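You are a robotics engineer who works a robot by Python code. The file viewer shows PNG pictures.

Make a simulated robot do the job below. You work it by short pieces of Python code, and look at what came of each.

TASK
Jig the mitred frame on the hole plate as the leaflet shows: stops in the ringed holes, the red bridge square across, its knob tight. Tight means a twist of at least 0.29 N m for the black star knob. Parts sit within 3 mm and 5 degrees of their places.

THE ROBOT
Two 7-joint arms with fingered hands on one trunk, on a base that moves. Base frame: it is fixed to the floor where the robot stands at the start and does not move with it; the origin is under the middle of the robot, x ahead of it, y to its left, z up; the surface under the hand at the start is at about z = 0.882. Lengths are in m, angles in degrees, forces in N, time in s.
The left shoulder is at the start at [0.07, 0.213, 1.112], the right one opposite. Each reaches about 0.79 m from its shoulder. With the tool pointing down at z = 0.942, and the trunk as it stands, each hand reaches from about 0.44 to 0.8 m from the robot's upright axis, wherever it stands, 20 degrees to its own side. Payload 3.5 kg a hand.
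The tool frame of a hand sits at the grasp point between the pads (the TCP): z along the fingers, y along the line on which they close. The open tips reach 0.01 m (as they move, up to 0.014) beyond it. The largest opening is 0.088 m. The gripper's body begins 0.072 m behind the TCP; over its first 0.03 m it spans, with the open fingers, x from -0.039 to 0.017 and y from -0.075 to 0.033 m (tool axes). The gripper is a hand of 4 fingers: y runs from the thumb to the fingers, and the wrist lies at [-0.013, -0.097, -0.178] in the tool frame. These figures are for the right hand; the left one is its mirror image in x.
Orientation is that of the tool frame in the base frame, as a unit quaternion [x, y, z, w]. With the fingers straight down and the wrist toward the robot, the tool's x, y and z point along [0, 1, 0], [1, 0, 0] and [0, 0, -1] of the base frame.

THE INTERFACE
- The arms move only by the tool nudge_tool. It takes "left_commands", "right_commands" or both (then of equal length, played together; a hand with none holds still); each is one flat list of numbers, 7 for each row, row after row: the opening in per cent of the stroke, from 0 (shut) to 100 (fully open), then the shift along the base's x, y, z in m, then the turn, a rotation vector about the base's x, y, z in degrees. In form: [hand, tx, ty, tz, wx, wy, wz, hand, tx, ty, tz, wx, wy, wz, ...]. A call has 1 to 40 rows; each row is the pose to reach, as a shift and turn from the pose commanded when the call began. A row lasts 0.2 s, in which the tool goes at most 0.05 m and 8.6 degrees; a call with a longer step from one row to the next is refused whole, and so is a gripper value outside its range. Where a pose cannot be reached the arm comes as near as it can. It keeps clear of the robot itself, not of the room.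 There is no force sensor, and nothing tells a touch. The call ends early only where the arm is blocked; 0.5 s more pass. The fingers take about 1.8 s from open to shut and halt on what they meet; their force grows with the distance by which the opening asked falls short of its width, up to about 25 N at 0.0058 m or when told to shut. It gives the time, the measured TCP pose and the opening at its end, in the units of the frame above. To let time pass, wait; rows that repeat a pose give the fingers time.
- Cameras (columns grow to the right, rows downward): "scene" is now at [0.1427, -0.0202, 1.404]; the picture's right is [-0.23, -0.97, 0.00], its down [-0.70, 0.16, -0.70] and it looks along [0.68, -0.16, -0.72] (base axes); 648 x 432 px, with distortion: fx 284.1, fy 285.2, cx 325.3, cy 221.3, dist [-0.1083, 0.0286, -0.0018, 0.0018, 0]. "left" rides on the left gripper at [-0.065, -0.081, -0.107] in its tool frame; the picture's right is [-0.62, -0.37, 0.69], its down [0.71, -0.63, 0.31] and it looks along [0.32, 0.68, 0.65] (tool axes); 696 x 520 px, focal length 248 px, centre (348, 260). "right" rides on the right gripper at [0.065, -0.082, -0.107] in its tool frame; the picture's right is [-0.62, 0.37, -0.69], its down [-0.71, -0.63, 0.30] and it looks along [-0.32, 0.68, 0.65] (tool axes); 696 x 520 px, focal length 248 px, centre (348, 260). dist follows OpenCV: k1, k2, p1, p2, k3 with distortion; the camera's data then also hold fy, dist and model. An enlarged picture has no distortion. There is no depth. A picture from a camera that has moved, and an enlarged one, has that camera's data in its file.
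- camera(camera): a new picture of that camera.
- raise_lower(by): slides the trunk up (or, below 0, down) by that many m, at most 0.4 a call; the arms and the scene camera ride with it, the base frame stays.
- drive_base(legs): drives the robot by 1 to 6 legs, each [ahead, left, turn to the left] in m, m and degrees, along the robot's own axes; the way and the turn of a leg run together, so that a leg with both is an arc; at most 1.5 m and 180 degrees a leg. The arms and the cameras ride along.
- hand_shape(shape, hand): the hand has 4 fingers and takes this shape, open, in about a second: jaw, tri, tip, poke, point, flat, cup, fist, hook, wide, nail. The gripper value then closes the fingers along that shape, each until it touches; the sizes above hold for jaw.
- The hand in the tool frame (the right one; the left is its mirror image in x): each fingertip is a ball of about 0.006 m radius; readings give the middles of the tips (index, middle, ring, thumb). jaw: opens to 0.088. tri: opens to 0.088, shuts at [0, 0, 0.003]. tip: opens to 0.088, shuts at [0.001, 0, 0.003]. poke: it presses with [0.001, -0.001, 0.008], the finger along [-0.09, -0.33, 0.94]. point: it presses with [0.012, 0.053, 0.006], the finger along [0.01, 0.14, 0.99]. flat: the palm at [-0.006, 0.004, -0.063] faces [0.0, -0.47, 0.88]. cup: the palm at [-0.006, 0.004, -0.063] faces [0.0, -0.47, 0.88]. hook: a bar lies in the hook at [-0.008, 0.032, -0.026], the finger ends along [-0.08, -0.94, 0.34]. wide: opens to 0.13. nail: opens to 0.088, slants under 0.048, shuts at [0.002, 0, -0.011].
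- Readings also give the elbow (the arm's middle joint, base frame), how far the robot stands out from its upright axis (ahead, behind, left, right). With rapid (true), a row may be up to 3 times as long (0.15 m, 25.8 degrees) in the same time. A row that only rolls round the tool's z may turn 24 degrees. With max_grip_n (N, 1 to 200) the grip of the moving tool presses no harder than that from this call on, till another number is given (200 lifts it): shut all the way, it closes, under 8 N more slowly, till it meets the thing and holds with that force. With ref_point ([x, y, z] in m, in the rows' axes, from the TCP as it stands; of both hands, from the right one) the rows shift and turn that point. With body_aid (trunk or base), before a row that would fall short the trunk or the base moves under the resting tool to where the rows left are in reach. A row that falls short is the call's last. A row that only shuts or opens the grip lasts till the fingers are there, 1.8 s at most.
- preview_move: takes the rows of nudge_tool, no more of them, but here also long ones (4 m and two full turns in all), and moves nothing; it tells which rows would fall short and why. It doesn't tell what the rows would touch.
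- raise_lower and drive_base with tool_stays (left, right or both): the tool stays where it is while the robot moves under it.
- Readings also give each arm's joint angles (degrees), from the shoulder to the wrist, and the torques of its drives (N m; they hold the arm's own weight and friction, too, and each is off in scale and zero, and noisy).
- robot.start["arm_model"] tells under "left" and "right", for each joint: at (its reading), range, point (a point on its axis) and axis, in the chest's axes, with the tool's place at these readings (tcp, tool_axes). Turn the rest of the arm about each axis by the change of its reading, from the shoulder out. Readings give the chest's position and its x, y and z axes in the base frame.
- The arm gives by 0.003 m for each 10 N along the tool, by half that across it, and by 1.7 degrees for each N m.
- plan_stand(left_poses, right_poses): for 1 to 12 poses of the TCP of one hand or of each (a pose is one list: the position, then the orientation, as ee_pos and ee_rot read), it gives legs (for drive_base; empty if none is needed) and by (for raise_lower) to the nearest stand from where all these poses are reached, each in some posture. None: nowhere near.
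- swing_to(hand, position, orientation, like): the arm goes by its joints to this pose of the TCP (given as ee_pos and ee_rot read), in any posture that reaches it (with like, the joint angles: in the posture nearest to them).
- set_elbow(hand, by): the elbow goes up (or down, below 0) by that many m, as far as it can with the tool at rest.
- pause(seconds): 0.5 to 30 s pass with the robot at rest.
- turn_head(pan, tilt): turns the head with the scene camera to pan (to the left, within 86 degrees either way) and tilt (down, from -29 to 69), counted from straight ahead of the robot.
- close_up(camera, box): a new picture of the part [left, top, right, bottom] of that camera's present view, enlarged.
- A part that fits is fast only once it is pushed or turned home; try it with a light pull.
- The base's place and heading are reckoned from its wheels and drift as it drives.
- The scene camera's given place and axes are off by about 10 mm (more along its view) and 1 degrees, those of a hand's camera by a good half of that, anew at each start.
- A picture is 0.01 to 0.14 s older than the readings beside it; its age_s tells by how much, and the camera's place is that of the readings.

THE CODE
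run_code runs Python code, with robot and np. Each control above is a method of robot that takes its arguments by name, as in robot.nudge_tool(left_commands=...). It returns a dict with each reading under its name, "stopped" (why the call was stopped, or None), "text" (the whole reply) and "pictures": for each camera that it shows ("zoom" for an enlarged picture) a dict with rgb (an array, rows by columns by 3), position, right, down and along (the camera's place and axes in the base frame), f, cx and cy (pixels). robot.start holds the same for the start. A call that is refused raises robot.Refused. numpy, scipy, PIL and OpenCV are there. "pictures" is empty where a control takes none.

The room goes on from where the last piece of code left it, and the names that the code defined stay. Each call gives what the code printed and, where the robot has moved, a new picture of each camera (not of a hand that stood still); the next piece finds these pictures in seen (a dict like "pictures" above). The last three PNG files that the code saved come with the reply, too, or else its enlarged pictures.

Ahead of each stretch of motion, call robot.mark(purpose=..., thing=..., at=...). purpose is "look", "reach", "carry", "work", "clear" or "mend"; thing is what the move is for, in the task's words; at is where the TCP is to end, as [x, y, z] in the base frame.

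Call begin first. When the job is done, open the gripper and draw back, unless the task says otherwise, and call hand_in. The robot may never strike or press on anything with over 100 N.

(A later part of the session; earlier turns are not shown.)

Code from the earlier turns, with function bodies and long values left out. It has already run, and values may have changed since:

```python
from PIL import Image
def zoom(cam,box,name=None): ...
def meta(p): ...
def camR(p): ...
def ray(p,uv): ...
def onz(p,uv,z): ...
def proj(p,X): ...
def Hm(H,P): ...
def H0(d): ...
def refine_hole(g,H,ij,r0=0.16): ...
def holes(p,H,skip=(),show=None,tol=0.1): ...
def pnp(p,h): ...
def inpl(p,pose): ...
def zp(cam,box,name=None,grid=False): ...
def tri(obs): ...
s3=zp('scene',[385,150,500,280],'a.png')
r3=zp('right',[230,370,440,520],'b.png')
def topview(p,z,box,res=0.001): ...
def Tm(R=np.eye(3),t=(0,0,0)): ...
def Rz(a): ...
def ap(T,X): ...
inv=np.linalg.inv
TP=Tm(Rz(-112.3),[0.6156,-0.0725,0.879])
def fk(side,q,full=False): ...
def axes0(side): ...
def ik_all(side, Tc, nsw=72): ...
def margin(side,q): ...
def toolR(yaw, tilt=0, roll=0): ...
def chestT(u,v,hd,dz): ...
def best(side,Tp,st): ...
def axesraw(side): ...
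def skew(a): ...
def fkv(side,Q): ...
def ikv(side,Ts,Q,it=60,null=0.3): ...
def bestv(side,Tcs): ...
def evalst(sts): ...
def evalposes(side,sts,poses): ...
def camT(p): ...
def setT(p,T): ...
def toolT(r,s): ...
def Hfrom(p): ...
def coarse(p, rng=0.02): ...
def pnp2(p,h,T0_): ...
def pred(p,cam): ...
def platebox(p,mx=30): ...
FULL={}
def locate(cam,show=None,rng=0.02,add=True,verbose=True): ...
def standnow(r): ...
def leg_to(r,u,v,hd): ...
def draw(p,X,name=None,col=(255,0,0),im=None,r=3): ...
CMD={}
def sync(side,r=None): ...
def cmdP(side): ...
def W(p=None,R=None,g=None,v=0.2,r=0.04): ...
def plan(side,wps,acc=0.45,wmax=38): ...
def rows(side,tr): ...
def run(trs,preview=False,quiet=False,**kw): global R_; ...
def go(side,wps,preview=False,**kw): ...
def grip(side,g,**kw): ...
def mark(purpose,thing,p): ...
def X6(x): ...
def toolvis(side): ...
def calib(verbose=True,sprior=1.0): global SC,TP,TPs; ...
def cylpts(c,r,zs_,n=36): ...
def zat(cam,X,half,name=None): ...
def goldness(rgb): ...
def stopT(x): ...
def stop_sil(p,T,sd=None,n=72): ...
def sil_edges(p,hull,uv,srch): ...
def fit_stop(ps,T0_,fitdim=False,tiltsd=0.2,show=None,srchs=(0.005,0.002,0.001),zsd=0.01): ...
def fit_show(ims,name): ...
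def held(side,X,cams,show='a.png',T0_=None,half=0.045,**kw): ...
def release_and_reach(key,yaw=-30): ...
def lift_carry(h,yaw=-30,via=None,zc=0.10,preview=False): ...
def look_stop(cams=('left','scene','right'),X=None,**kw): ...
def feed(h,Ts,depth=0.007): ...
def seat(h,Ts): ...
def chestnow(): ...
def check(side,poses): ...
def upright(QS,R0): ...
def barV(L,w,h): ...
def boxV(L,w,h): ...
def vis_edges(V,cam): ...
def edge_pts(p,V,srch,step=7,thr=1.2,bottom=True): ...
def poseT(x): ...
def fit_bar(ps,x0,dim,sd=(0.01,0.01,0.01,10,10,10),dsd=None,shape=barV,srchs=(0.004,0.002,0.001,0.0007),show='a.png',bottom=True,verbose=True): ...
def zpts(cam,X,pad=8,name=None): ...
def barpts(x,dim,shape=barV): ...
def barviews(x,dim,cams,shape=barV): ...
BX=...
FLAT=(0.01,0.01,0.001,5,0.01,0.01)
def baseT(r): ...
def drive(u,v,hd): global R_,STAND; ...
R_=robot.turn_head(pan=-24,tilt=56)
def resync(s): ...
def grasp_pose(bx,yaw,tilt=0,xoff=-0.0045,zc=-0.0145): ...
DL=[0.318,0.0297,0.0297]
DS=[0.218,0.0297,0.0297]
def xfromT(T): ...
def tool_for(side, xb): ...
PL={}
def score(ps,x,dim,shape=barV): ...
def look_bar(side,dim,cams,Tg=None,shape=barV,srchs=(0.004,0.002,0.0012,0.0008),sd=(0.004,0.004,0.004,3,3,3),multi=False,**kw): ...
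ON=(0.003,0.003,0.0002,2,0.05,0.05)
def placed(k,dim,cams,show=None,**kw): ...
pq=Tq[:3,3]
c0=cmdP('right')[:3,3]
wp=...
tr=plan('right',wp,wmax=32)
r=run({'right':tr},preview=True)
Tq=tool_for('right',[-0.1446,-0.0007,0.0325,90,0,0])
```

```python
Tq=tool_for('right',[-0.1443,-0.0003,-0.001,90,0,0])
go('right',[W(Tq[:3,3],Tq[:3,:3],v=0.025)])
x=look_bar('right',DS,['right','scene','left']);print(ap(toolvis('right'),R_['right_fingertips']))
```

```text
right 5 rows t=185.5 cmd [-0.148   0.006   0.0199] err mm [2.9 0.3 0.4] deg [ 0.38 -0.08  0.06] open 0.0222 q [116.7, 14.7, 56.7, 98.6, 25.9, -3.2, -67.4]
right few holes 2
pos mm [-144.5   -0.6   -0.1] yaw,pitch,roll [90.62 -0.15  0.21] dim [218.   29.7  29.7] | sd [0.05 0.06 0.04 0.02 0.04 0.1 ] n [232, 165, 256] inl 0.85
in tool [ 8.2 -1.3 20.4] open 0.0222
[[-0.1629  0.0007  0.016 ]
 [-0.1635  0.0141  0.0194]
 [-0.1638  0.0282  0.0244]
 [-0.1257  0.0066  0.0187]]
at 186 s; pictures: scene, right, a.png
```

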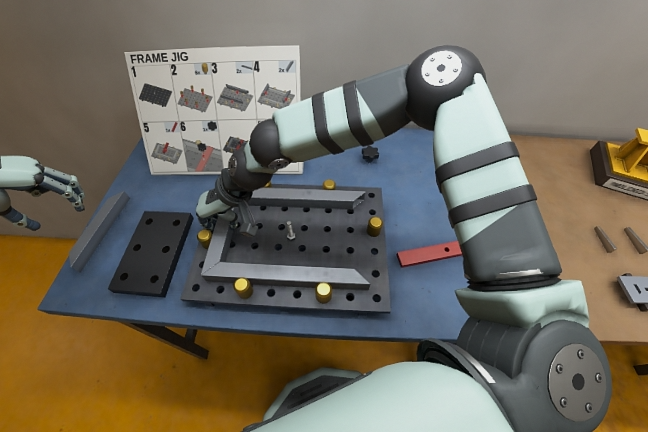

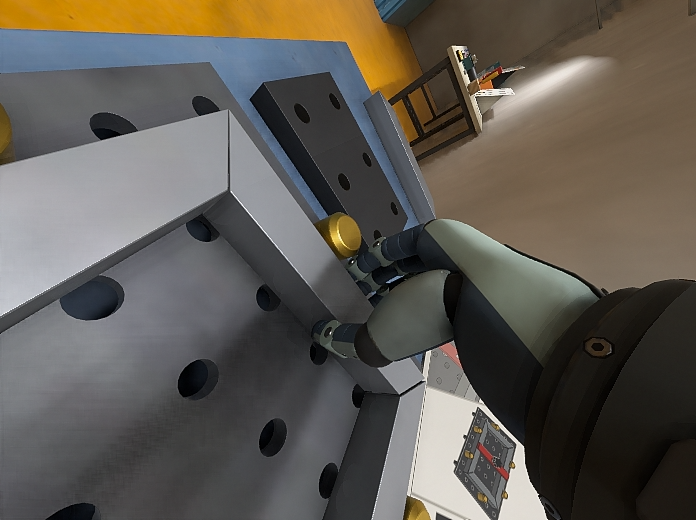

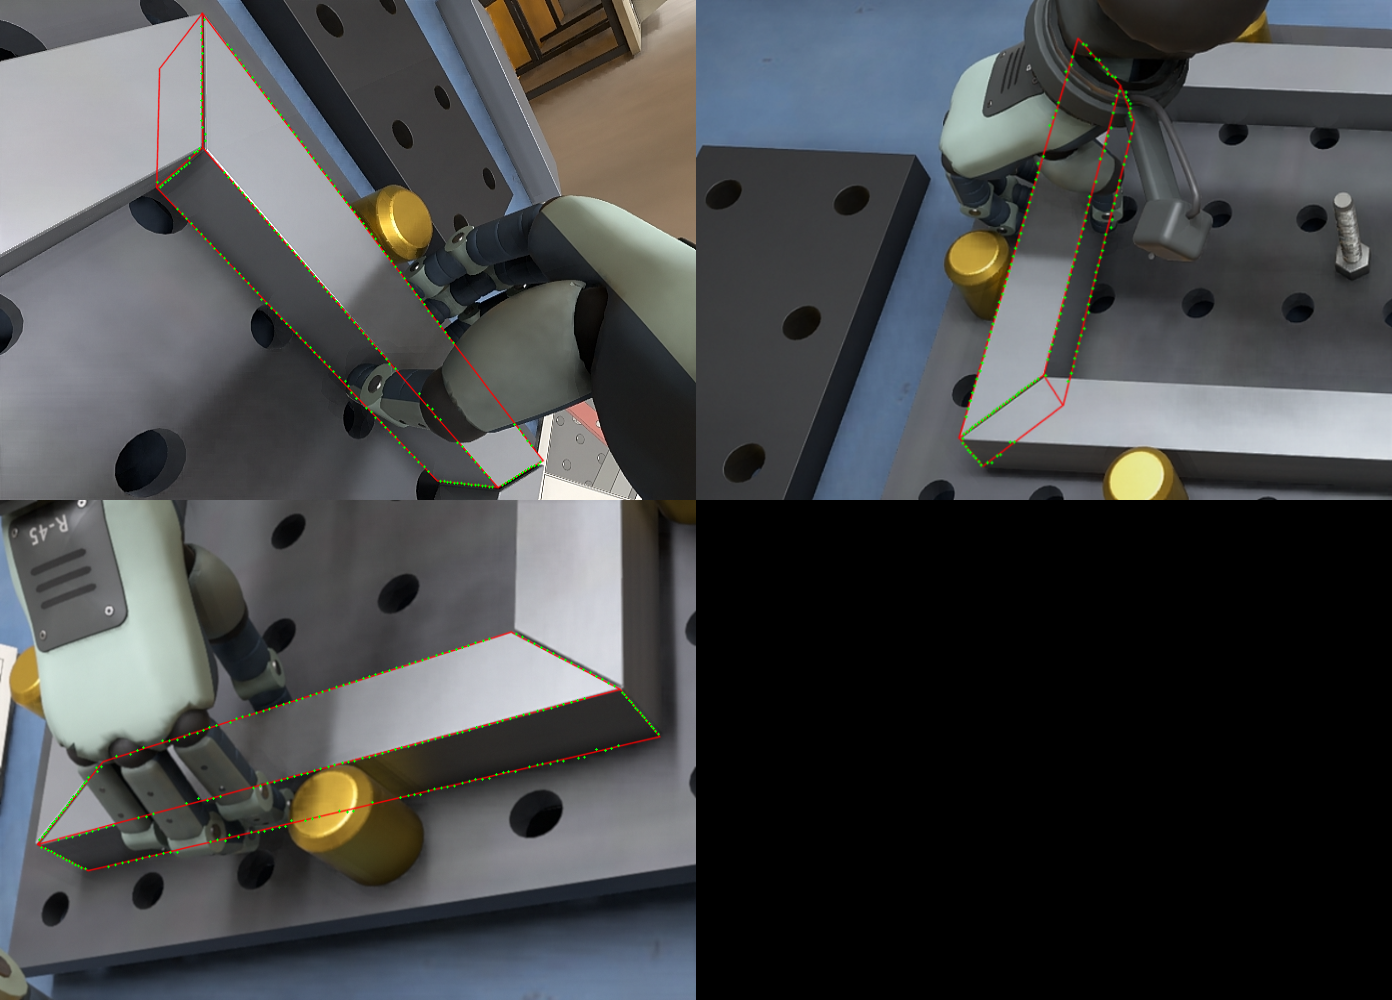

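```python
PL['C']=x
SEEDS=np.array([[153,17,47,88,56,-26,-20],[60,60,60,70,0,0,0],[100,30,30,50,0,-50,-90],[125,-5,55,120,60,0,60],[110,0,50,60,30,-10,-40],[130,60,40,120,30,0,-90.]])
sts=[(u,v,hd,0) for u in [0.05,-0.03,-0.1,-0.18] for v in [-0.45,-0.5] for hd in [15,25,35,45,55]]
Rp=[((-0.473,0.007,-0.011),83),((-0.473,0.007,0.08),83),((0.144,0,0.02),90),((0.338,-0.003,-0.023),14),((0,0,0.04),90),((0.18,0.278,-0.008),40)]+[((0,0,0.07),y) for y in [-20,0,20,40,100,120,140,160]]
mr,Q=evalposes('right',sts,Rp)
print(' '*25,'  Ap  Aph   Aq   Bp   Bq   Kp | -20    0   20   40  100  120  140  160')
for st,b in zip(sts,mr): print('%-26s'%str(st),' '.join('%4d'%x for x in b))
```

```text
Ap  Aph   Aq   Bp   Bq   Kp | -20    0   20   40  100  120  140  160
(0.05, -0.45, 15, 0)       -337 -299   25   10   31   53   16   21   17   17   36   44   44   33
(0.05, -0.45, 25, 0)       -221 -207   18    8   22   55   18   11    8    8   26   35   39   36
(0.05, -0.45, 35, 0)        -96  -50   13    8   14   45    8    2   -5    0   19   27   34   27
(0.05, -0.45, 45, 0)          5    7   10   10    8   31   -3  -52  -73  -57   12   16   20   17
(0.05, -0.45, 55, 0)         30   29   10   15    3   37  -73 -109  -93  -98    7   15   18   19
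(0.05, -0.5, 15, 0)        -287 -276   38   21   43   -2   18   27   27   28   48   48   38   29
(0.05, -0.5, 25, 0)        -236 -168   31   17   34   43   24   21   18   19   39   43   40   38
(0.05, -0.5, 35, 0)         -80  -93   23   16   26   54   17   11    9   10   31   37   32   31
(0.05, -0.5, 45, 0)         -37  -25   21   15   20   41    8    2    1    3   18   17   20   21
(0.05, -0.5, 55, 0)          26   26   17   15   15   31    0  -33  -48  -18   19   17   18   19
(-0.03, -0.45, 15, 0)      -233 -220   28   22   26   50   14    9    7    9   30   38   37   35
(-0.03, -0.45, 25, 0)      -105  -88   22   21   18   55    4    0  -10    1   22   30   30   26
(-0.03, -0.45, 35, 0)        12   12   19   14   11   41  -34  -71  -73  -44   15   16   22   19
(-0.03, -0.45, 45, 0)        32   31   18   16    6   30 -103 -102 -143  -87   11   17   18   20
(-0.03, -0.45, 55, 0)        48   46   12   16    4   34 -171 -194 -162 -110    8   15   18   22
(-0.03, -0.5, 15, 0)       -210 -196   37   31   38  -10   24   19   18   21   43   42   41   33
(-0.03, -0.5, 25, 0)        -66  -40   23   28   30   35   14   10    9   12   35   35   31   33
(-0.03, -0.5, 35, 0)          7    8   27   19   22   47    5    1    1    5   18   24   19   25
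(-0.03, -0.5, 45, 0)         30   29   19   13   19   38  -18  -27  -38    0   17   17   18   21
(-0.03, -0.5, 55, 0)         48   47   11   18   16   39  -76  -88  -66  -23   20   19   17   20
(-0.1, -0.45, 15, 0)        -65  -53   22   30   25   40    5    2    2    6   29   35   29   30
(-0.1, -0.45, 25, 0)         14   14   22   20   18   52  -29  -52  -40   -5   18   24   18   23
(-0.1, -0.45, 35, 0)         31   30   21   11   13   40  -97  -76  -91  -45   17   18   19   22
(-0.1, -0.45, 45, 0)         46   45   13   18   10   30 -179 -158 -122  -68   14   17   19   23
(-0.1, -0.45, 55, 0)         46   43    9   15   10   34 -177 -157 -107  -53   13   15   18   24
(-0.1, -0.5, 15, 0)        -123 -115   29   37   37  -32   16   13   14   18   39   35   35   33
(-0.1, -0.5, 25, 0)           8    9   23   24   28   -2    7    5    6   11   26   25   24   30
(-0.1, -0.5, 35, 0)          29   29   28   14   21   32   -3  -12    0    5   18   18   19   24
(-0.1, -0.5, 45, 0)          46   46   14   16   21   34  -59  -61  -31    2   22   16   18   22
(-0.1, -0.5, 55, 0)          55   45    6   18   14   33  -85  -76  -38    1   12   13   15   21
(-0.18, -0.45, 15, 0)        16   17   23   32   26   -4    0   -6    2    8   25   22   23   29
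(-0.18, -0.45, 25, 0)        31   32   22   19   21   32  -49  -65  -26    2   17   18   20   26
(-0.18, -0.45, 35, 0)        46   45   16   14   19   38 -123  -97  -54    0   20   17   20   26
(-0.18, -0.45, 45, 0)        39   39    8   17   15   33 -133 -103  -53    0   13   15   19   21
(-0.18, -0.45, 55, 0)        30   29   12   11    9   30 -101  -79  -34    3    7   10   16   14
(-0.18, -0.5, 15, 0)         12   12   21   37   34  -57   11   11   14   20   30   26   31   30
(-0.18, -0.5, 25, 0)         30   30   19   27   21  -70    2  -27    7   14   18   17   23   29
(-0.18, -0.5, 35, 0)         45   46   22   17   26  -33  -16   -6    3   10   16   17   19   25
(-0.18, -0.5, 45, 0)         49   45   14   17   17  -17  -42  -23    2   10   16   12   15   23
(-0.18, -0.5, 55, 0)         39   38   12   13    8  -26  -43  -12    4   10    5    6   10   20
at 186 s; pictures: none, as the robot has not moved
```

```python
sts=[(u,v,hd,0) for u in [-0.11,-0.14,-0.17] for v in [-0.47,-0.49] for hd in [20,25,30]]
Rp=[((-0.473,0.007,-0.011),83),((-0.473,0.007,0.09),83),((0.144,0,0.02),90),((0.338,-0.003,-0.023),14),((0,0,0.04),90)]+[((0.18,0.278,z),y) for z in (-0.008,0.08) for y in (-20,10,40)]+[((0,0,0.07),y) for y in [0,20,40,100,140,160]]
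mr,Q=evalposes('right',sts,Rp)
print(' '*25,'  Ap  Aph   Aq   Bp   Bq  Kp-20  10   40 Kh-20  10   40 |  0   20   40  100  140  160')
for st,b in zip(sts,mr): print('%-26s'%str(st),' '.join('%4d'%x for x in b))
print(Q[7].round())
```

```text
Ap  Aph   Aq   Bp   Bq  Kp-20  10   40 Kh-20  10   40 |  0   20   40  100  140  160
(-0.11, -0.47, 20, 0)         5    5   23   26   27   52   55   32   42   45   34    1    2    7   31   24   29
(-0.11, -0.47, 25, 0)        15   15   22   21   21   47   52   40   36   39   41  -19   -6    4   18   19   26
(-0.11, -0.47, 30, 0)        24   24   29   16   20   41   46   45   28   31   40  -47  -35    1   17   18   24
(-0.11, -0.49, 20, 0)         2    3   23   30   31   50   45   -5   47   45   -2    6    7   12   32   27   32
(-0.11, -0.49, 25, 0)        13   13   22   23   24   52   51   21   41   44   25    2    4    9   21   22   28
(-0.11, -0.49, 30, 0)        23   22   25   18   21   46   51   31   34   37   34  -11    0    6   18   19   25
(-0.14, -0.47, 20, 0)        14   14   23   27   26   52   51   18   42   46   24    0    2    8   24   22   29
(-0.14, -0.47, 25, 0)        23   22   21   20   21   47   52   31   36   39   33  -24   -6    5   18   19   26
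(-0.14, -0.47, 30, 0)        31   30   28   14   20   41   46   37   28   31   38  -40  -25    2   17   19   25
(-0.14, -0.49, 20, 0)        12   12   23   31   30   47   40  -22   47   40  -15    5    7   13   28   26   31
(-0.14, -0.49, 25, 0)        21   21   21   23   20   52   46   -5   42   43   -3    1    2   10   17   21   28
(-0.14, -0.49, 30, 0)        30   30   23   17   21   47   49   11   34   38   20  -10    0    7   18   20   26
(-0.17, -0.47, 20, 0)        21   21   22   28   19   53   46   -8   43   45   -5    0    3    9   17   22   29
(-0.17, -0.47, 25, 0)        29   29   19   21   21   48   50    9   36   40   17  -25    0    6   18   20   27
(-0.17, -0.47, 30, 0)        36   37   24   16   20   42   46   23   29   33   27  -51  -15    4   17   20   26
(-0.17, -0.49, 20, 0)        20   20   22   32   23   43   33  -44   43   34  -37    5    7   14   23   25   31
(-0.17, -0.49, 25, 0)        28   28   20   25   21   49   40  -29   43   40  -20   -5    4   11   18   22   28
(-0.17, -0.49, 30, 0)        36   36   25   19   20   48   44  -12   35   38   -7  -11    2    9   17   20   26
[[ 101.    0.   64.   64.   33.  -13.  -71.]
 [ 114.   -0.   64.   65.   36.  -23.  -65.]
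 [ 149.   37.  -60.  103.  -56.  -44.  -97.]
 [  66.  127.   87.   99.   29.  -17.  -96.]
 [ 149.   20.  -43.  119.  -50.  -30.  -88.]
 [ 122.   52.   16.   63.   34.   -5.  -27.]
 [ 117.   63.   32.   56.   29.  -18.  -67.]
 [ 103.   57.   24.   33.    1.  -52.  -73.]
 [ 134.   51.   18.   62.   46.  -10.  -34.]
 [ 131.   60.   29.   54.   41.  -23.  -71.]
 [ 120.   55.   13.   36.    7.  -58.  -73.]
 [ 165.   60.   26.  144.   73.   15.    7.]
 [ 156.   -4.  -47.  144.  -40.   12.  -29.]
 [ 110.   95.   93.  139.   74.    2.  -59.]
 [ 152.   19.  -42.  115.  -52.  -41.  -90.]
 [ 150.   25.  -25.  104.  -31.  -67. -122.]
 [ 143.   17.  -27.  100.  -40.  -73. -132.]]
at 186 s; pictures: none, as the robot has not moved
```

```python
c0=cmdP('right')[:3,3]
mark('clear','short bar',c0+[0,0.01,0.09]);grip('right',47,quiet=True)
go('right',[W(c0+[0,0.003,0.035],v=0.08,r=0.01),W((-0.14,0.035,0.11),88,56)])
for k in ['scene','left','right']: locate(k,verbose=False)
for k,dim in [('D',DL),('E',DL),('C',DS)]: placed(k,dim,['scene','left'])
calib(False,0.05)
mark('reach','short bar',(-0.473,0.007,-0.011))
drive(-0.135,-0.485,21)
R_=robot.turn_head(pan=-24,tilt=52)
for k in ['left','scene','right']: locate(k)
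calib(True,0.05);print(standnow(R_))
for s in CMD: resync(s);print(s,cmdP(s)[:3,3],(inv(TP)@toolT(R_,s))[:3,3])
Image.fromarray(FULL['left']['rgb']).save('a.png')
```

```text
right 7 rows t=188.9 cmd [-0.14   0.035  0.11 ] err mm [ 0.5 -0.6  0.5] deg [ 0.09  0.12 -0.31] open 0.0497 q [125.1, 16.8, 59.2, 90.3, 30.7, -20.9, -62.4]
right few holes 5
pos mm [-0.7 95.4 -0.3] yaw,pitch,roll [0.04 0.   0.07] dim [318.   29.7  29.7] | sd [0.09 0.08 0.09 0.03 0.03 0.05] n [296, 213] inl 0.77
pos mm [  0.5 -95.4   0. ] yaw,pitch,roll [-179.96    0.1    -0.04] dim [318.   29.7  29.7] | sd [0.09 0.05 0.1  0.02 0.03 0.05] n [255, 221] inl 0.90
pos mm [-144.5   -0.8   -0.4] yaw,pitch,roll [90.73  0.04 -0.03] dim [218.   29.7  29.7] | sd [0.03 0.06 0.04 0.02 0.03 0.05] n [179, 274] inl 0.93
[0.05145978937227768, 0.2575427166913017, -5.267208383839289] None (np.float64(-0.1354720270642525), np.float64(-0.48404715742726395), np.float64(20.36720792320014))
left holes 11 err 0.07 off pred mm [2.1282 1.3432 1.2699] deg [0.1718 0.031  0.0484]
scene holes 23 err 0.06 off pred mm [2.4572 0.9642 0.0303] deg [0.0135 0.0253 0.0683]
right plate not in view
left [ 0.11 -0.06  0.08  0.6  -7.15 -8.18] +- [0.04 0.04 0.05 0.39 0.34 0.44]
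right [-0.27 -0.34 -0.58  2.5   0.05 -7.68] +- [0.05 0.05 0.05 0.48 0.45 0.49]
scene [  0.87  -0.34  -0.23  -3.78   3.22 -14.36] +- [0.04 0.04 0.04 0.43 0.55 0.52]
scale%,z,tilt,stands [-0.02  3.51  0.02  0.03  0.03  5.52 -2.82  0.42  1.32 -3.98 -0.07  4.83 -2.    0.    2.02 -2.8 ] +- [0.04 0.51 0.04 0.03 0.09 0.81 0.71 0.04 0.37 0.37 0.04 0.39 0.39 0.12 1.02 0.95] rms 0.47
(np.float64(-0.1333913612169017), np.float64(-0.4831201392951035), np.float64(20.29593324750502))
left [-0.5465 -0.1098  0.2005] [-0.5471 -0.11    0.2013]
right [-0.3453  0.0058  0.1101] [-0.3437  0.0063  0.1106]
at 192 s; pictures: scene, right, left, a.png
```

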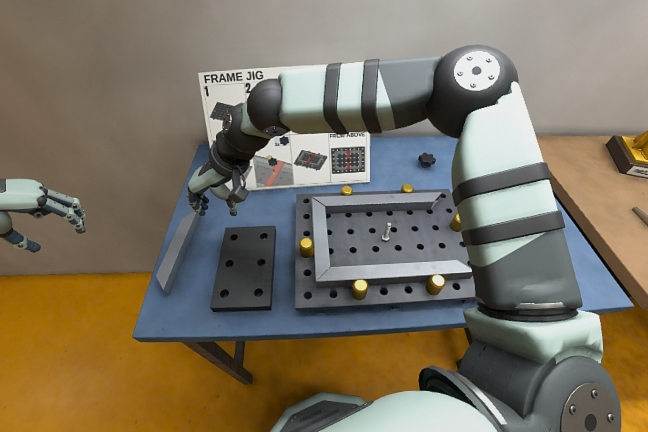

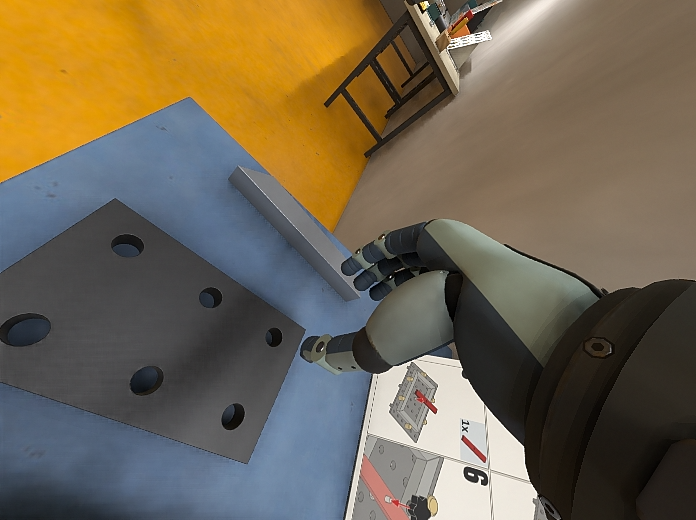

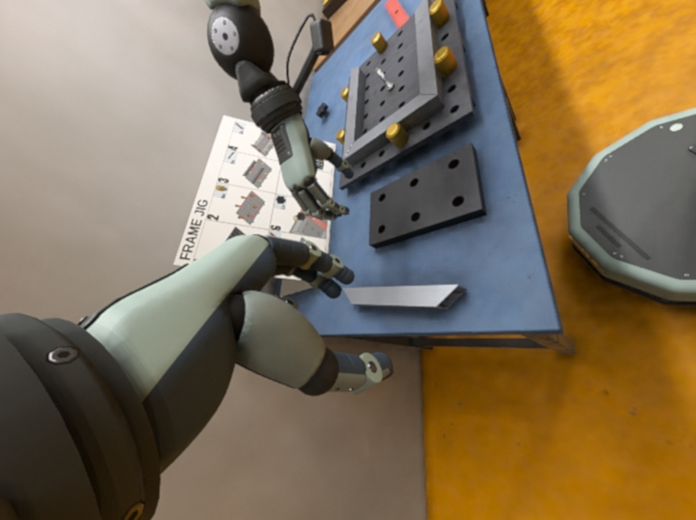

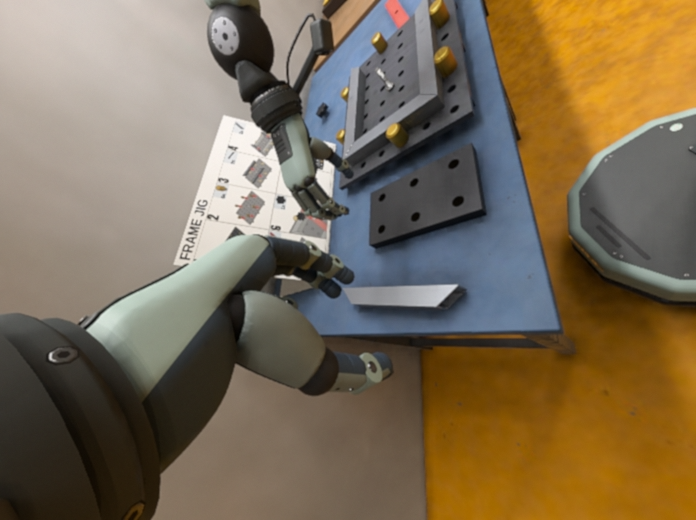

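```python
pA,RA=grasp_pose(BX['A'],83.15,0,xoff=-0.002,zc=-0.0155);pA=pA+[-0.001,0,0]
wp=[W(pA+[0.004,0,0.08],RA,56,r=0.04),W(pA+[0,0,0.035],v=0.12,r=0.01),W(pA,v=0.06)]
r=go('right',wp,preview=True)
if 'every row is in reach' in r['text']:
    go('right',wp)
    x=look_bar('right',DS,['right'],Tg=poseT([*BX['A'][:2],-0.032,*BX['A'][3:]]),sd=FLAT)
    print(toolvis('right')[:3,3],pA)
```

```text
11 rows: every row is in reach
right fingertips at the last pose, as now bent (base frame): [[0.807, 0.39, 0.867], [0.82, 0.383, 0.867], [0.832, 0.377, 0.871], [0.782, 0.334, 0.868]]
right 11 rows t=195.0 cmd [-0.4738  0.0049 -0.0115] err mm [ 2.8 -0.2  1.3] deg [ 0.25 -0.34 -0.29] open 0.0497 q [105.2, -10.1, 52.4, 57.1, 22.6, -21.7, -62.7]
right plate not in view
pos mm [-475.7    9.5  -32.8] yaw,pitch,roll [-96.86  -0.    -0.  ] dim [218.   29.7  29.7] | sd [0.07 0.07 0.09 0.03 0.01 0.01] n [264] inl 0.95
in tool [-3.8  5.1 22.5] open 0.0497
[-0.4712  0.0051 -0.0102] [-0.4738  0.0049 -0.0115]
at 195 s; pictures: scene, right, a.png
```

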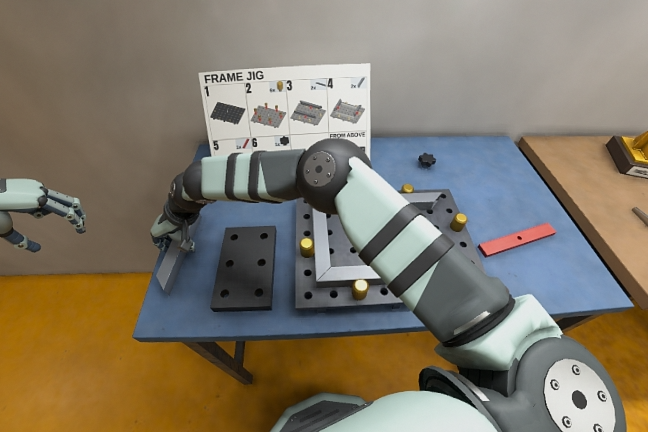

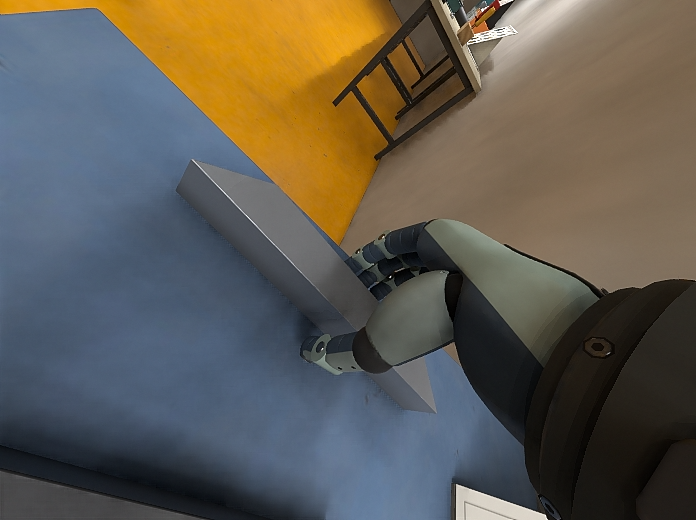

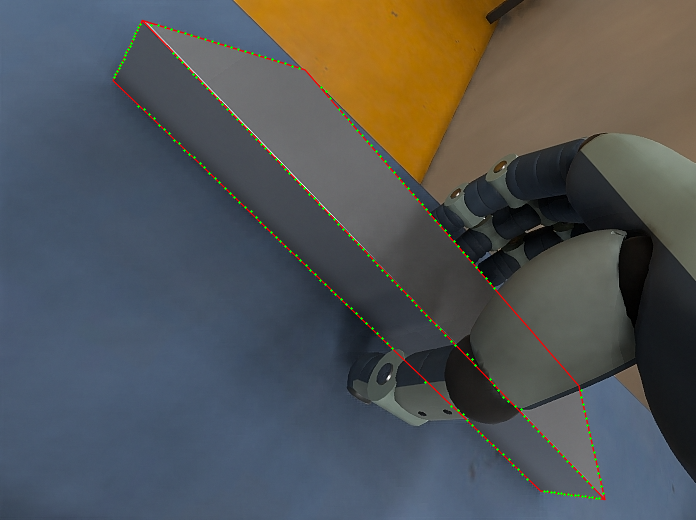

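```python
Cp=cmdP('right');c1=Cp[:3,3]+Cp[:3,:3]@[-0.0018,0.0055,0]+[0,0,-0.0015]
tr=plan('right',[W(c1,g=48,v=0.015)]);run({'right':tr+[(0,tr[-1][1])]},max_grip_n=13);print(R_['right_fingertips'])
x=look_bar('right',DS,['right'],Tg=poseT(x),sd=FLAT,show=None)
Tq=tool_for('right',[0.1445,0,0.045,-90,0,0]);Tq[:3,:3]=Rz(1.3)@Tq[:3,:3];pq=Tq[:3,3]+[0.003,0,0];c0=cmdP('right')[:3,3];print(pq)
wp=[W(c0+[0,0,0.015],v=0.05,r=0),W(c0+[0.004,0,0.10],v=0.13,r=0.05),W((-0.15,0.01,0.10),88,r=0.1),W(pq+[-0.004,0,0.035],Tq[:3,:3],r=0.025,v=0.19),W(pq,v=0.06)]
tr=plan('right',wp,wmax=32);r=run({'right':tr},preview=True)
```

```text
right 4 rows t=197.2 cmd [-0.4791  0.0073 -0.013 ] err mm [ 1.4 -0.6 -0.4] deg [ 0.14 -0.35 -0.15] open 0.0251 q [104.0, -11.8, 51.7, 53.7, 22.4, -23.2, -63.0]
[[0.0049, 0.0172, 0.0028], [-0.0083, 0.0177, 0.0024], [-0.0232, 0.0173, 0.0007], [0.0015, -0.0192, 0.0017]]
right plate not in view
pos mm [-476.2    9.5  -31.8] yaw,pitch,roll [-98.94  -0.    -0.  ] dim [218.   29.7  29.7] | sd [0.06 0.07 0.09 0.03 0.01 0.01] n [270] inl 0.97
in tool [-1.8 -1.1 19.7] open 0.0251
[ 0.145  -0.0026  0.0638]
25 rows: every row is in reach
right fingertips at the last pose, as now bent (base frame): [[0.556, -0.19, 0.943], [0.569, -0.194, 0.943], [0.582, -0.2, 0.945], [0.548, -0.227, 0.944]]
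at 197 s; pictures: scene, right, 723_zoom.png
```

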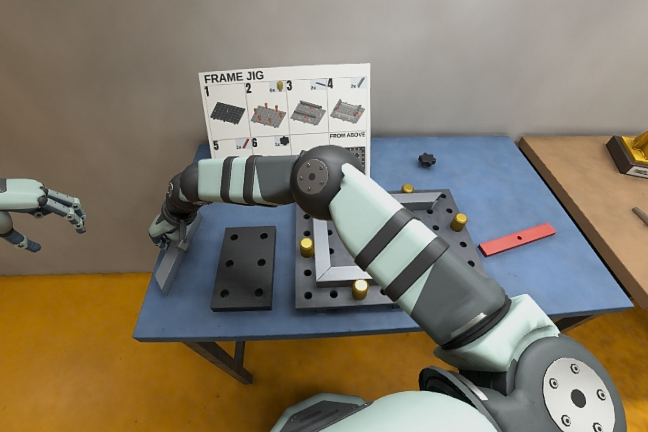

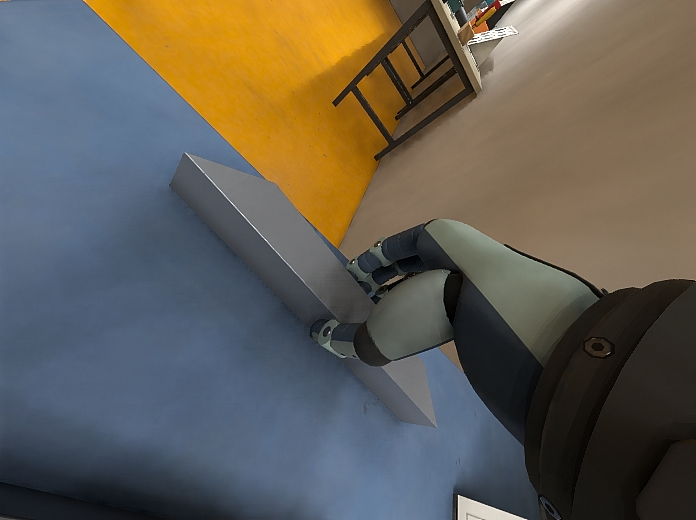

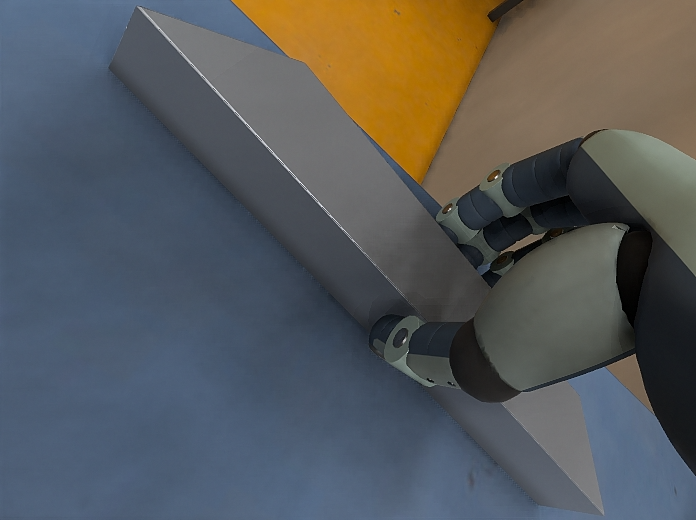

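```python
Tq[:3,:3]=Rz(-1.0)@Tq[:3,:3]
wp[3]['R']=Tq[:3,:3];tr=plan('right',wp,wmax=32)
mark('carry','short bar',(0.144,-0.002,0.02));run({'right':tr});print(R_['right_fingertips'])
x=look_bar('right',DS,['right','scene','left'],multi=True)
```

```text
right 25 rows t=203.3 cmd [ 0.145  -0.0026  0.0638] err mm [ 3.5  1.7 -1.4] deg [-0.05  0.09 -0.01] open 0.0225 q [159.4, 35.9, -47.8, 101.1, -41.9, -55.1, -96.0]
[[0.0048, 0.0177, 0.0042], [-0.0103, 0.0179, 0.0029], [-0.0235, 0.0168, 0.0001], [0.0006, -0.0197, 0.0033]]
pos mm [149.4   2.6  43.2] yaw,pitch,roll [-90.27   2.75  -0.54] dim [218.   29.7  29.7] | sd [0.04 0.05 0.03 0.02 0.02 0.09] n [259, 202, 267] inl 0.78
in tool [-3.3 -1.  20.6] open 0.0225
at 203 s; pictures: scene, right, a.png
```

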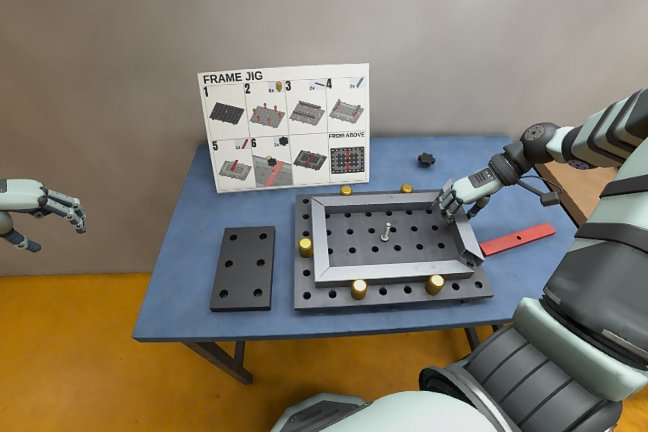

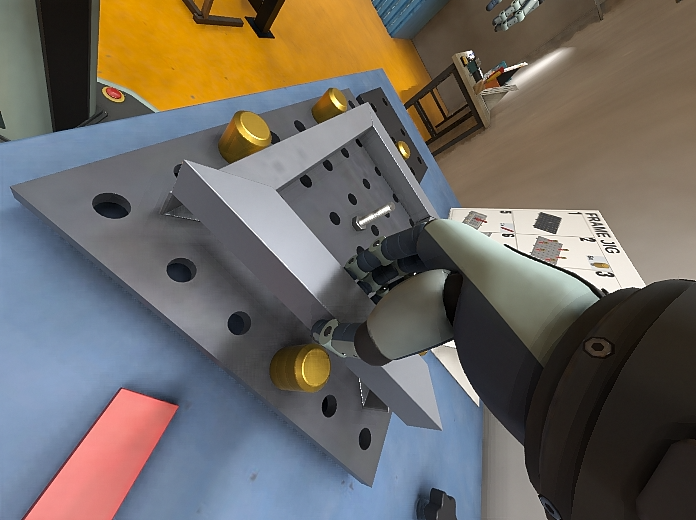

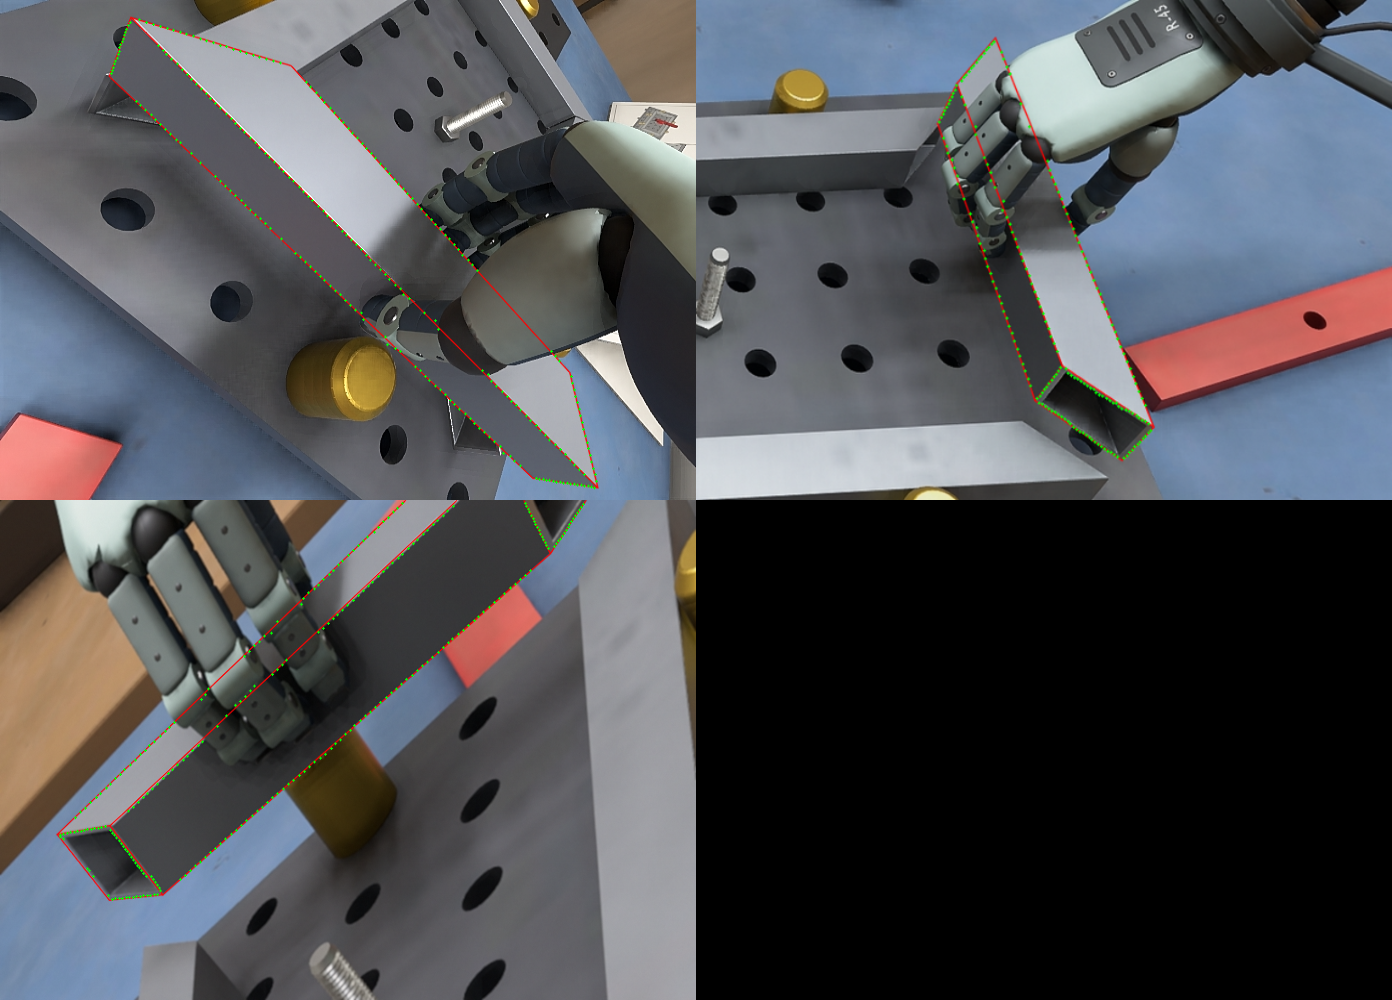

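```python
Tq=tool_for('right',[0.1448,0.0007,0.0345,-90,0,0])
go('right',[W(Tq[:3,3]+[0,0,0.005],Tq[:3,:3],v=0.02,r=0.002),W(Tq[:3,3],v=0.02)])
x=look_bar('right',DS,['right','scene','left'])
```

```text
right 4 rows t=205.3 cmd [ 0.1402 -0.0035  0.0553] err mm [ 2.2  1.  -0.9] deg [ 0.16 -0.06 -0.27] open 0.0225 q [157.1, 35.8, -45.9, 101.1, -41.0, -55.3, -94.7]
pos mm [143.7  -0.9  34.5] yaw,pitch,roll [-90.3    0.1    0.07] dim [218.   29.7  29.7] | sd [0.04 0.05 0.03 0.02 0.02 0.1 ] n [267, 201, 300] inl 0.77
in tool [-3.2 -1.  20.6] open 0.0225
at 205 s; pictures: scene, right, a.png
```

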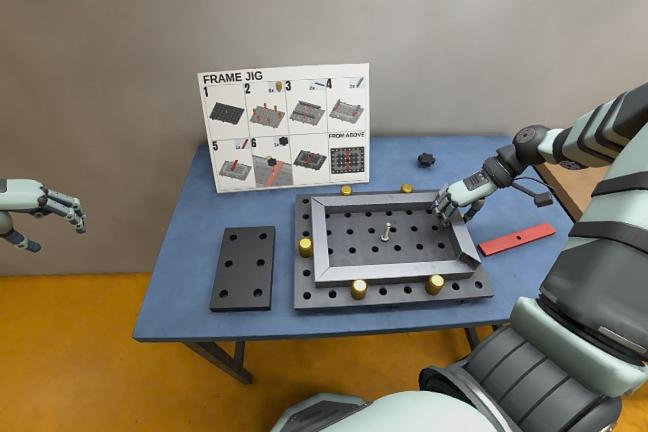

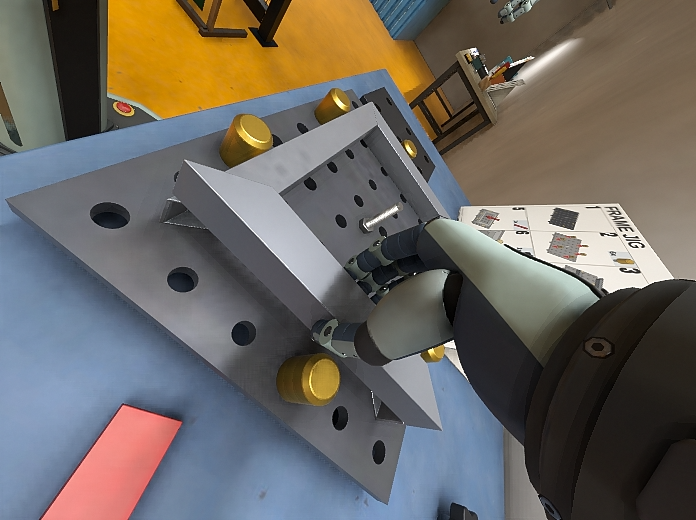

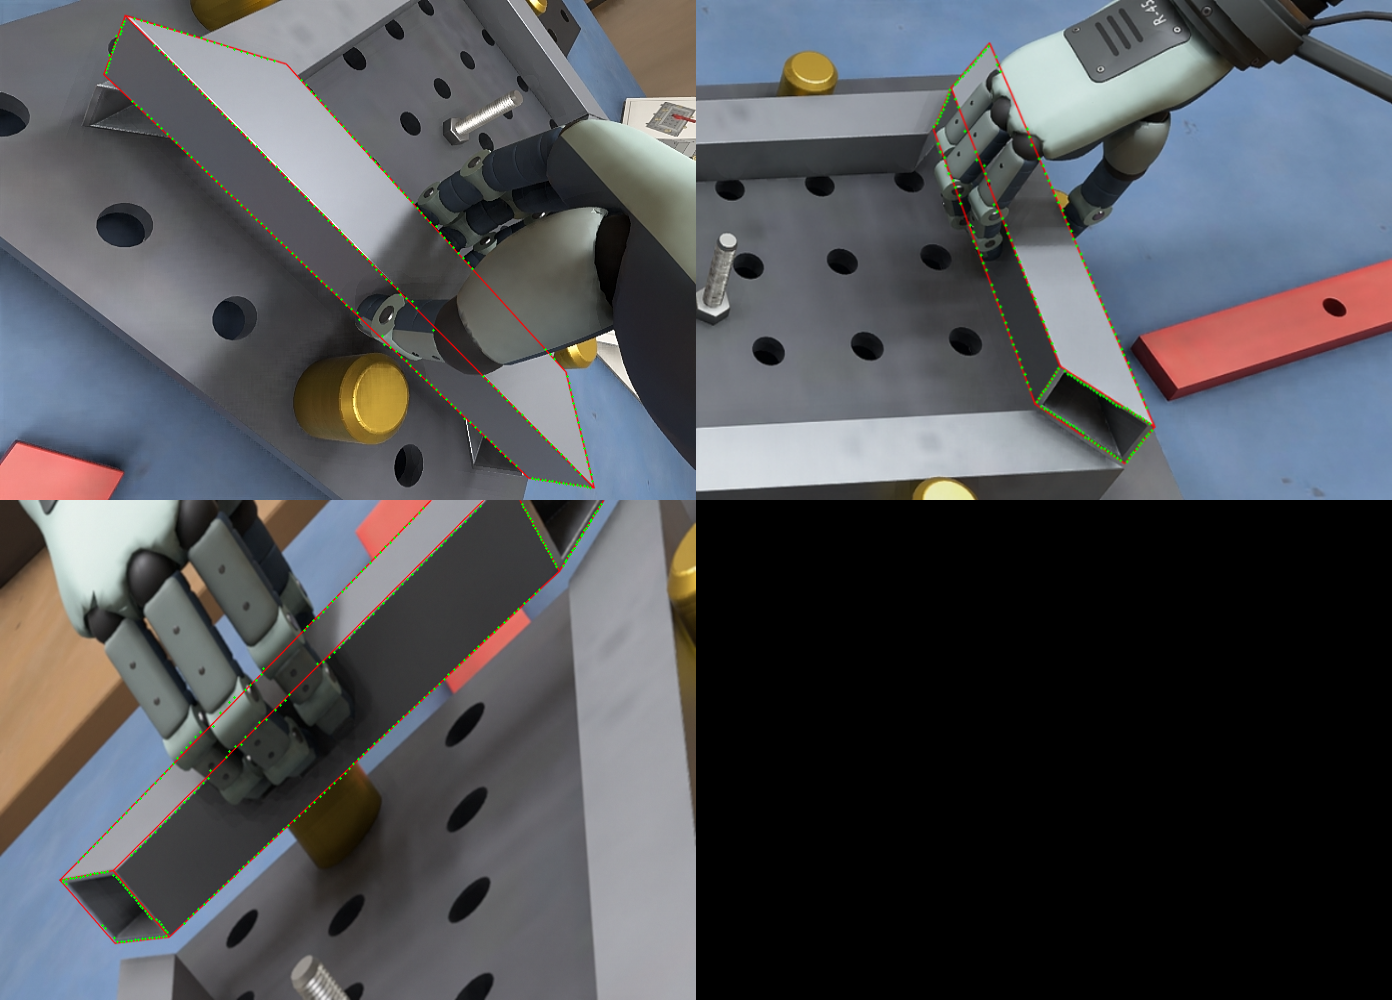

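```python
Tq=tool_for('right',[0.1446,0.0004,0.0325,-90,0,0])
go('right',[W(Tq[:3,3],Tq[:3,:3],v=0.008,r=0),W(Tq[:3,3]-[0,0,0.011],v=0.018)])
x=look_bar('right',DS,['right','scene','left'])
```

```text
right 5 rows t=206.6 cmd [ 0.1411 -0.0022  0.0424] err mm [ 2.7  0.6 -1.4] deg [ 0.01 -0.05 -0.12] open 0.0225 q [154.7, 36.9, -45.1, 100.3, -41.0, -54.3, -96.0]
pos mm [144.2   0.2  20.9] yaw,pitch,roll [-89.78  -0.01   0.01] dim [218.   29.7  29.7] | sd [0.05 0.05 0.03 0.02 0.03 0.1 ] n [263, 177, 266] inl 0.77
in tool [-3.3 -1.  20.7] open 0.0225
at 207 s; pictures: scene, right, a.png
```

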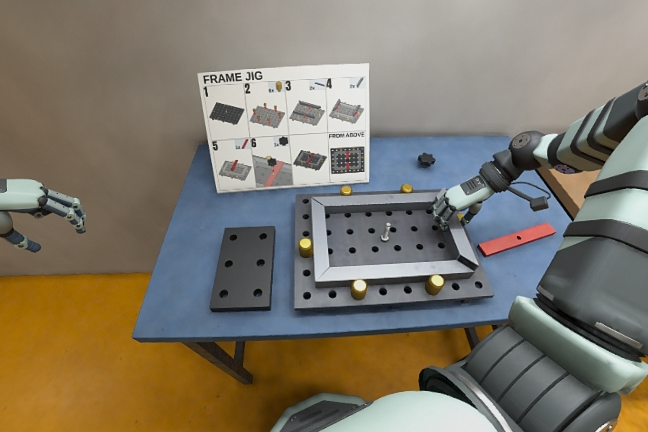

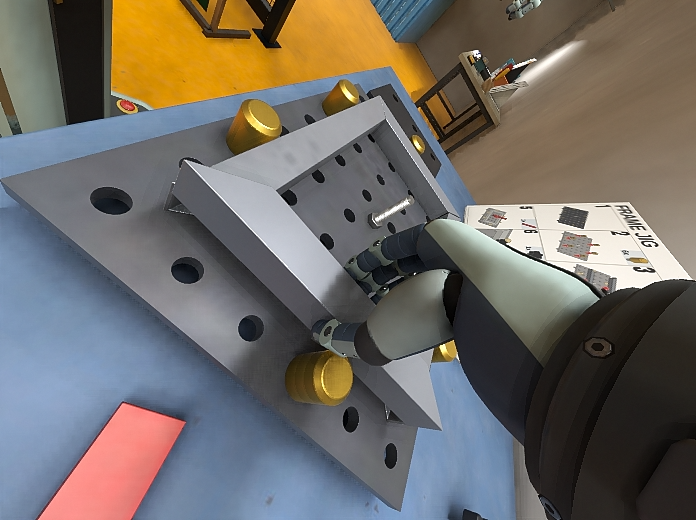

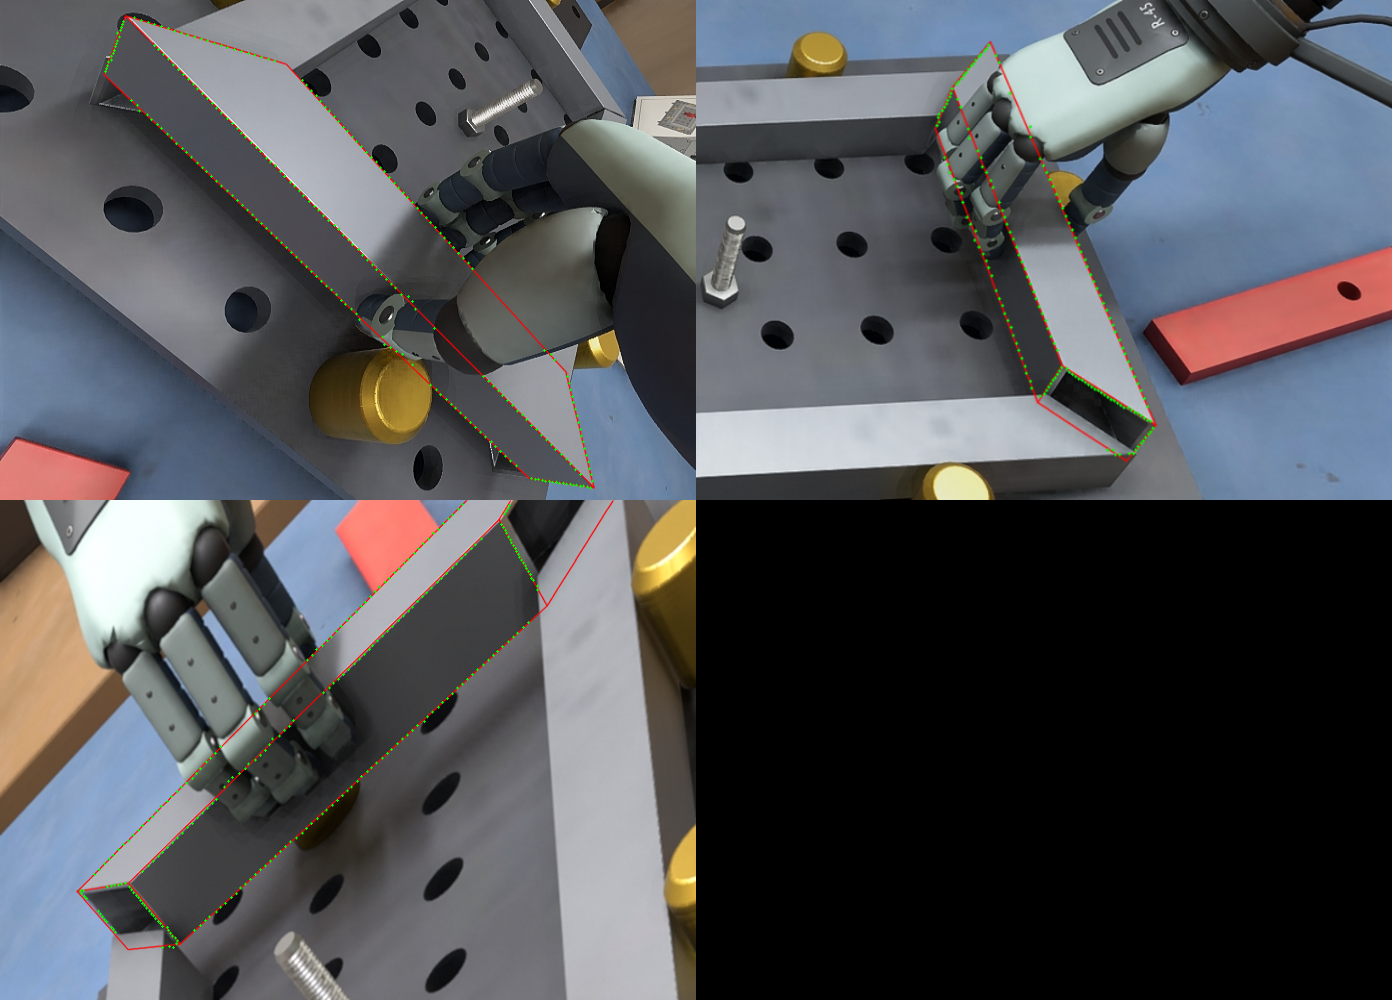

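```python
Tq=tool_for('right',[0.1443,0.0003,-0.001,-90,0,0])
go('right',[W(Tq[:3,3],Tq[:3,:3],v=0.025)])
x=look_bar('right',DS,['right','scene','left']);print(ap(toolvis('right'),R_['right_fingertips']))
PL['A']=x
DB=[0.22,0.031,0.012];xb=[0.3385,-0.003,-0.032,14,0,0]
XB,DB=fit_bar(barviews(xb,DB,['right','scene'],boxV)+[s3,r3],xb,DB,(0.005,0.005,0.0005,3,0.01,0.01),dsd=[0.004,0.002,0.002],shape=boxV,show='b.png')
```

```text
right 5 rows t=207.8 cmd [ 0.1413 -0.0021  0.0205] err mm [ 2.1  1.4 -0.7] deg [-0.01 -0.07 -0.23] open 0.0225 q [151.4, 38.4, -44.1, 100.0, -40.6, -51.7, -97.5]
pos mm [144.5   0.3   0.5] yaw,pitch,roll [-90.34  -0.27   0.07] dim [218.   29.7  29.7] | sd [0.05 0.06 0.03 0.02 0.03 0.1 ] n [259, 161, 260] inl 0.81
in tool [-2.9 -0.9 20.7] open 0.0225
[[ 0.1259 -0.0071  0.0184]
 [ 0.1252  0.007   0.0179]
 [ 0.1257  0.021   0.0201]
 [ 0.1633 -0.0015  0.0182]]
pos mm [338.3  -2.7 -31.9] yaw,pitch,roll [13.86 -0.   -0.  ] dim [219.6  31.9  11.7] | sd [0.07 0.05 0.09 0.02 0.01 0.01] n [151, 280, 153, 207] inl 0.98
at 208 s; pictures: scene, right, a.png, b.png
```

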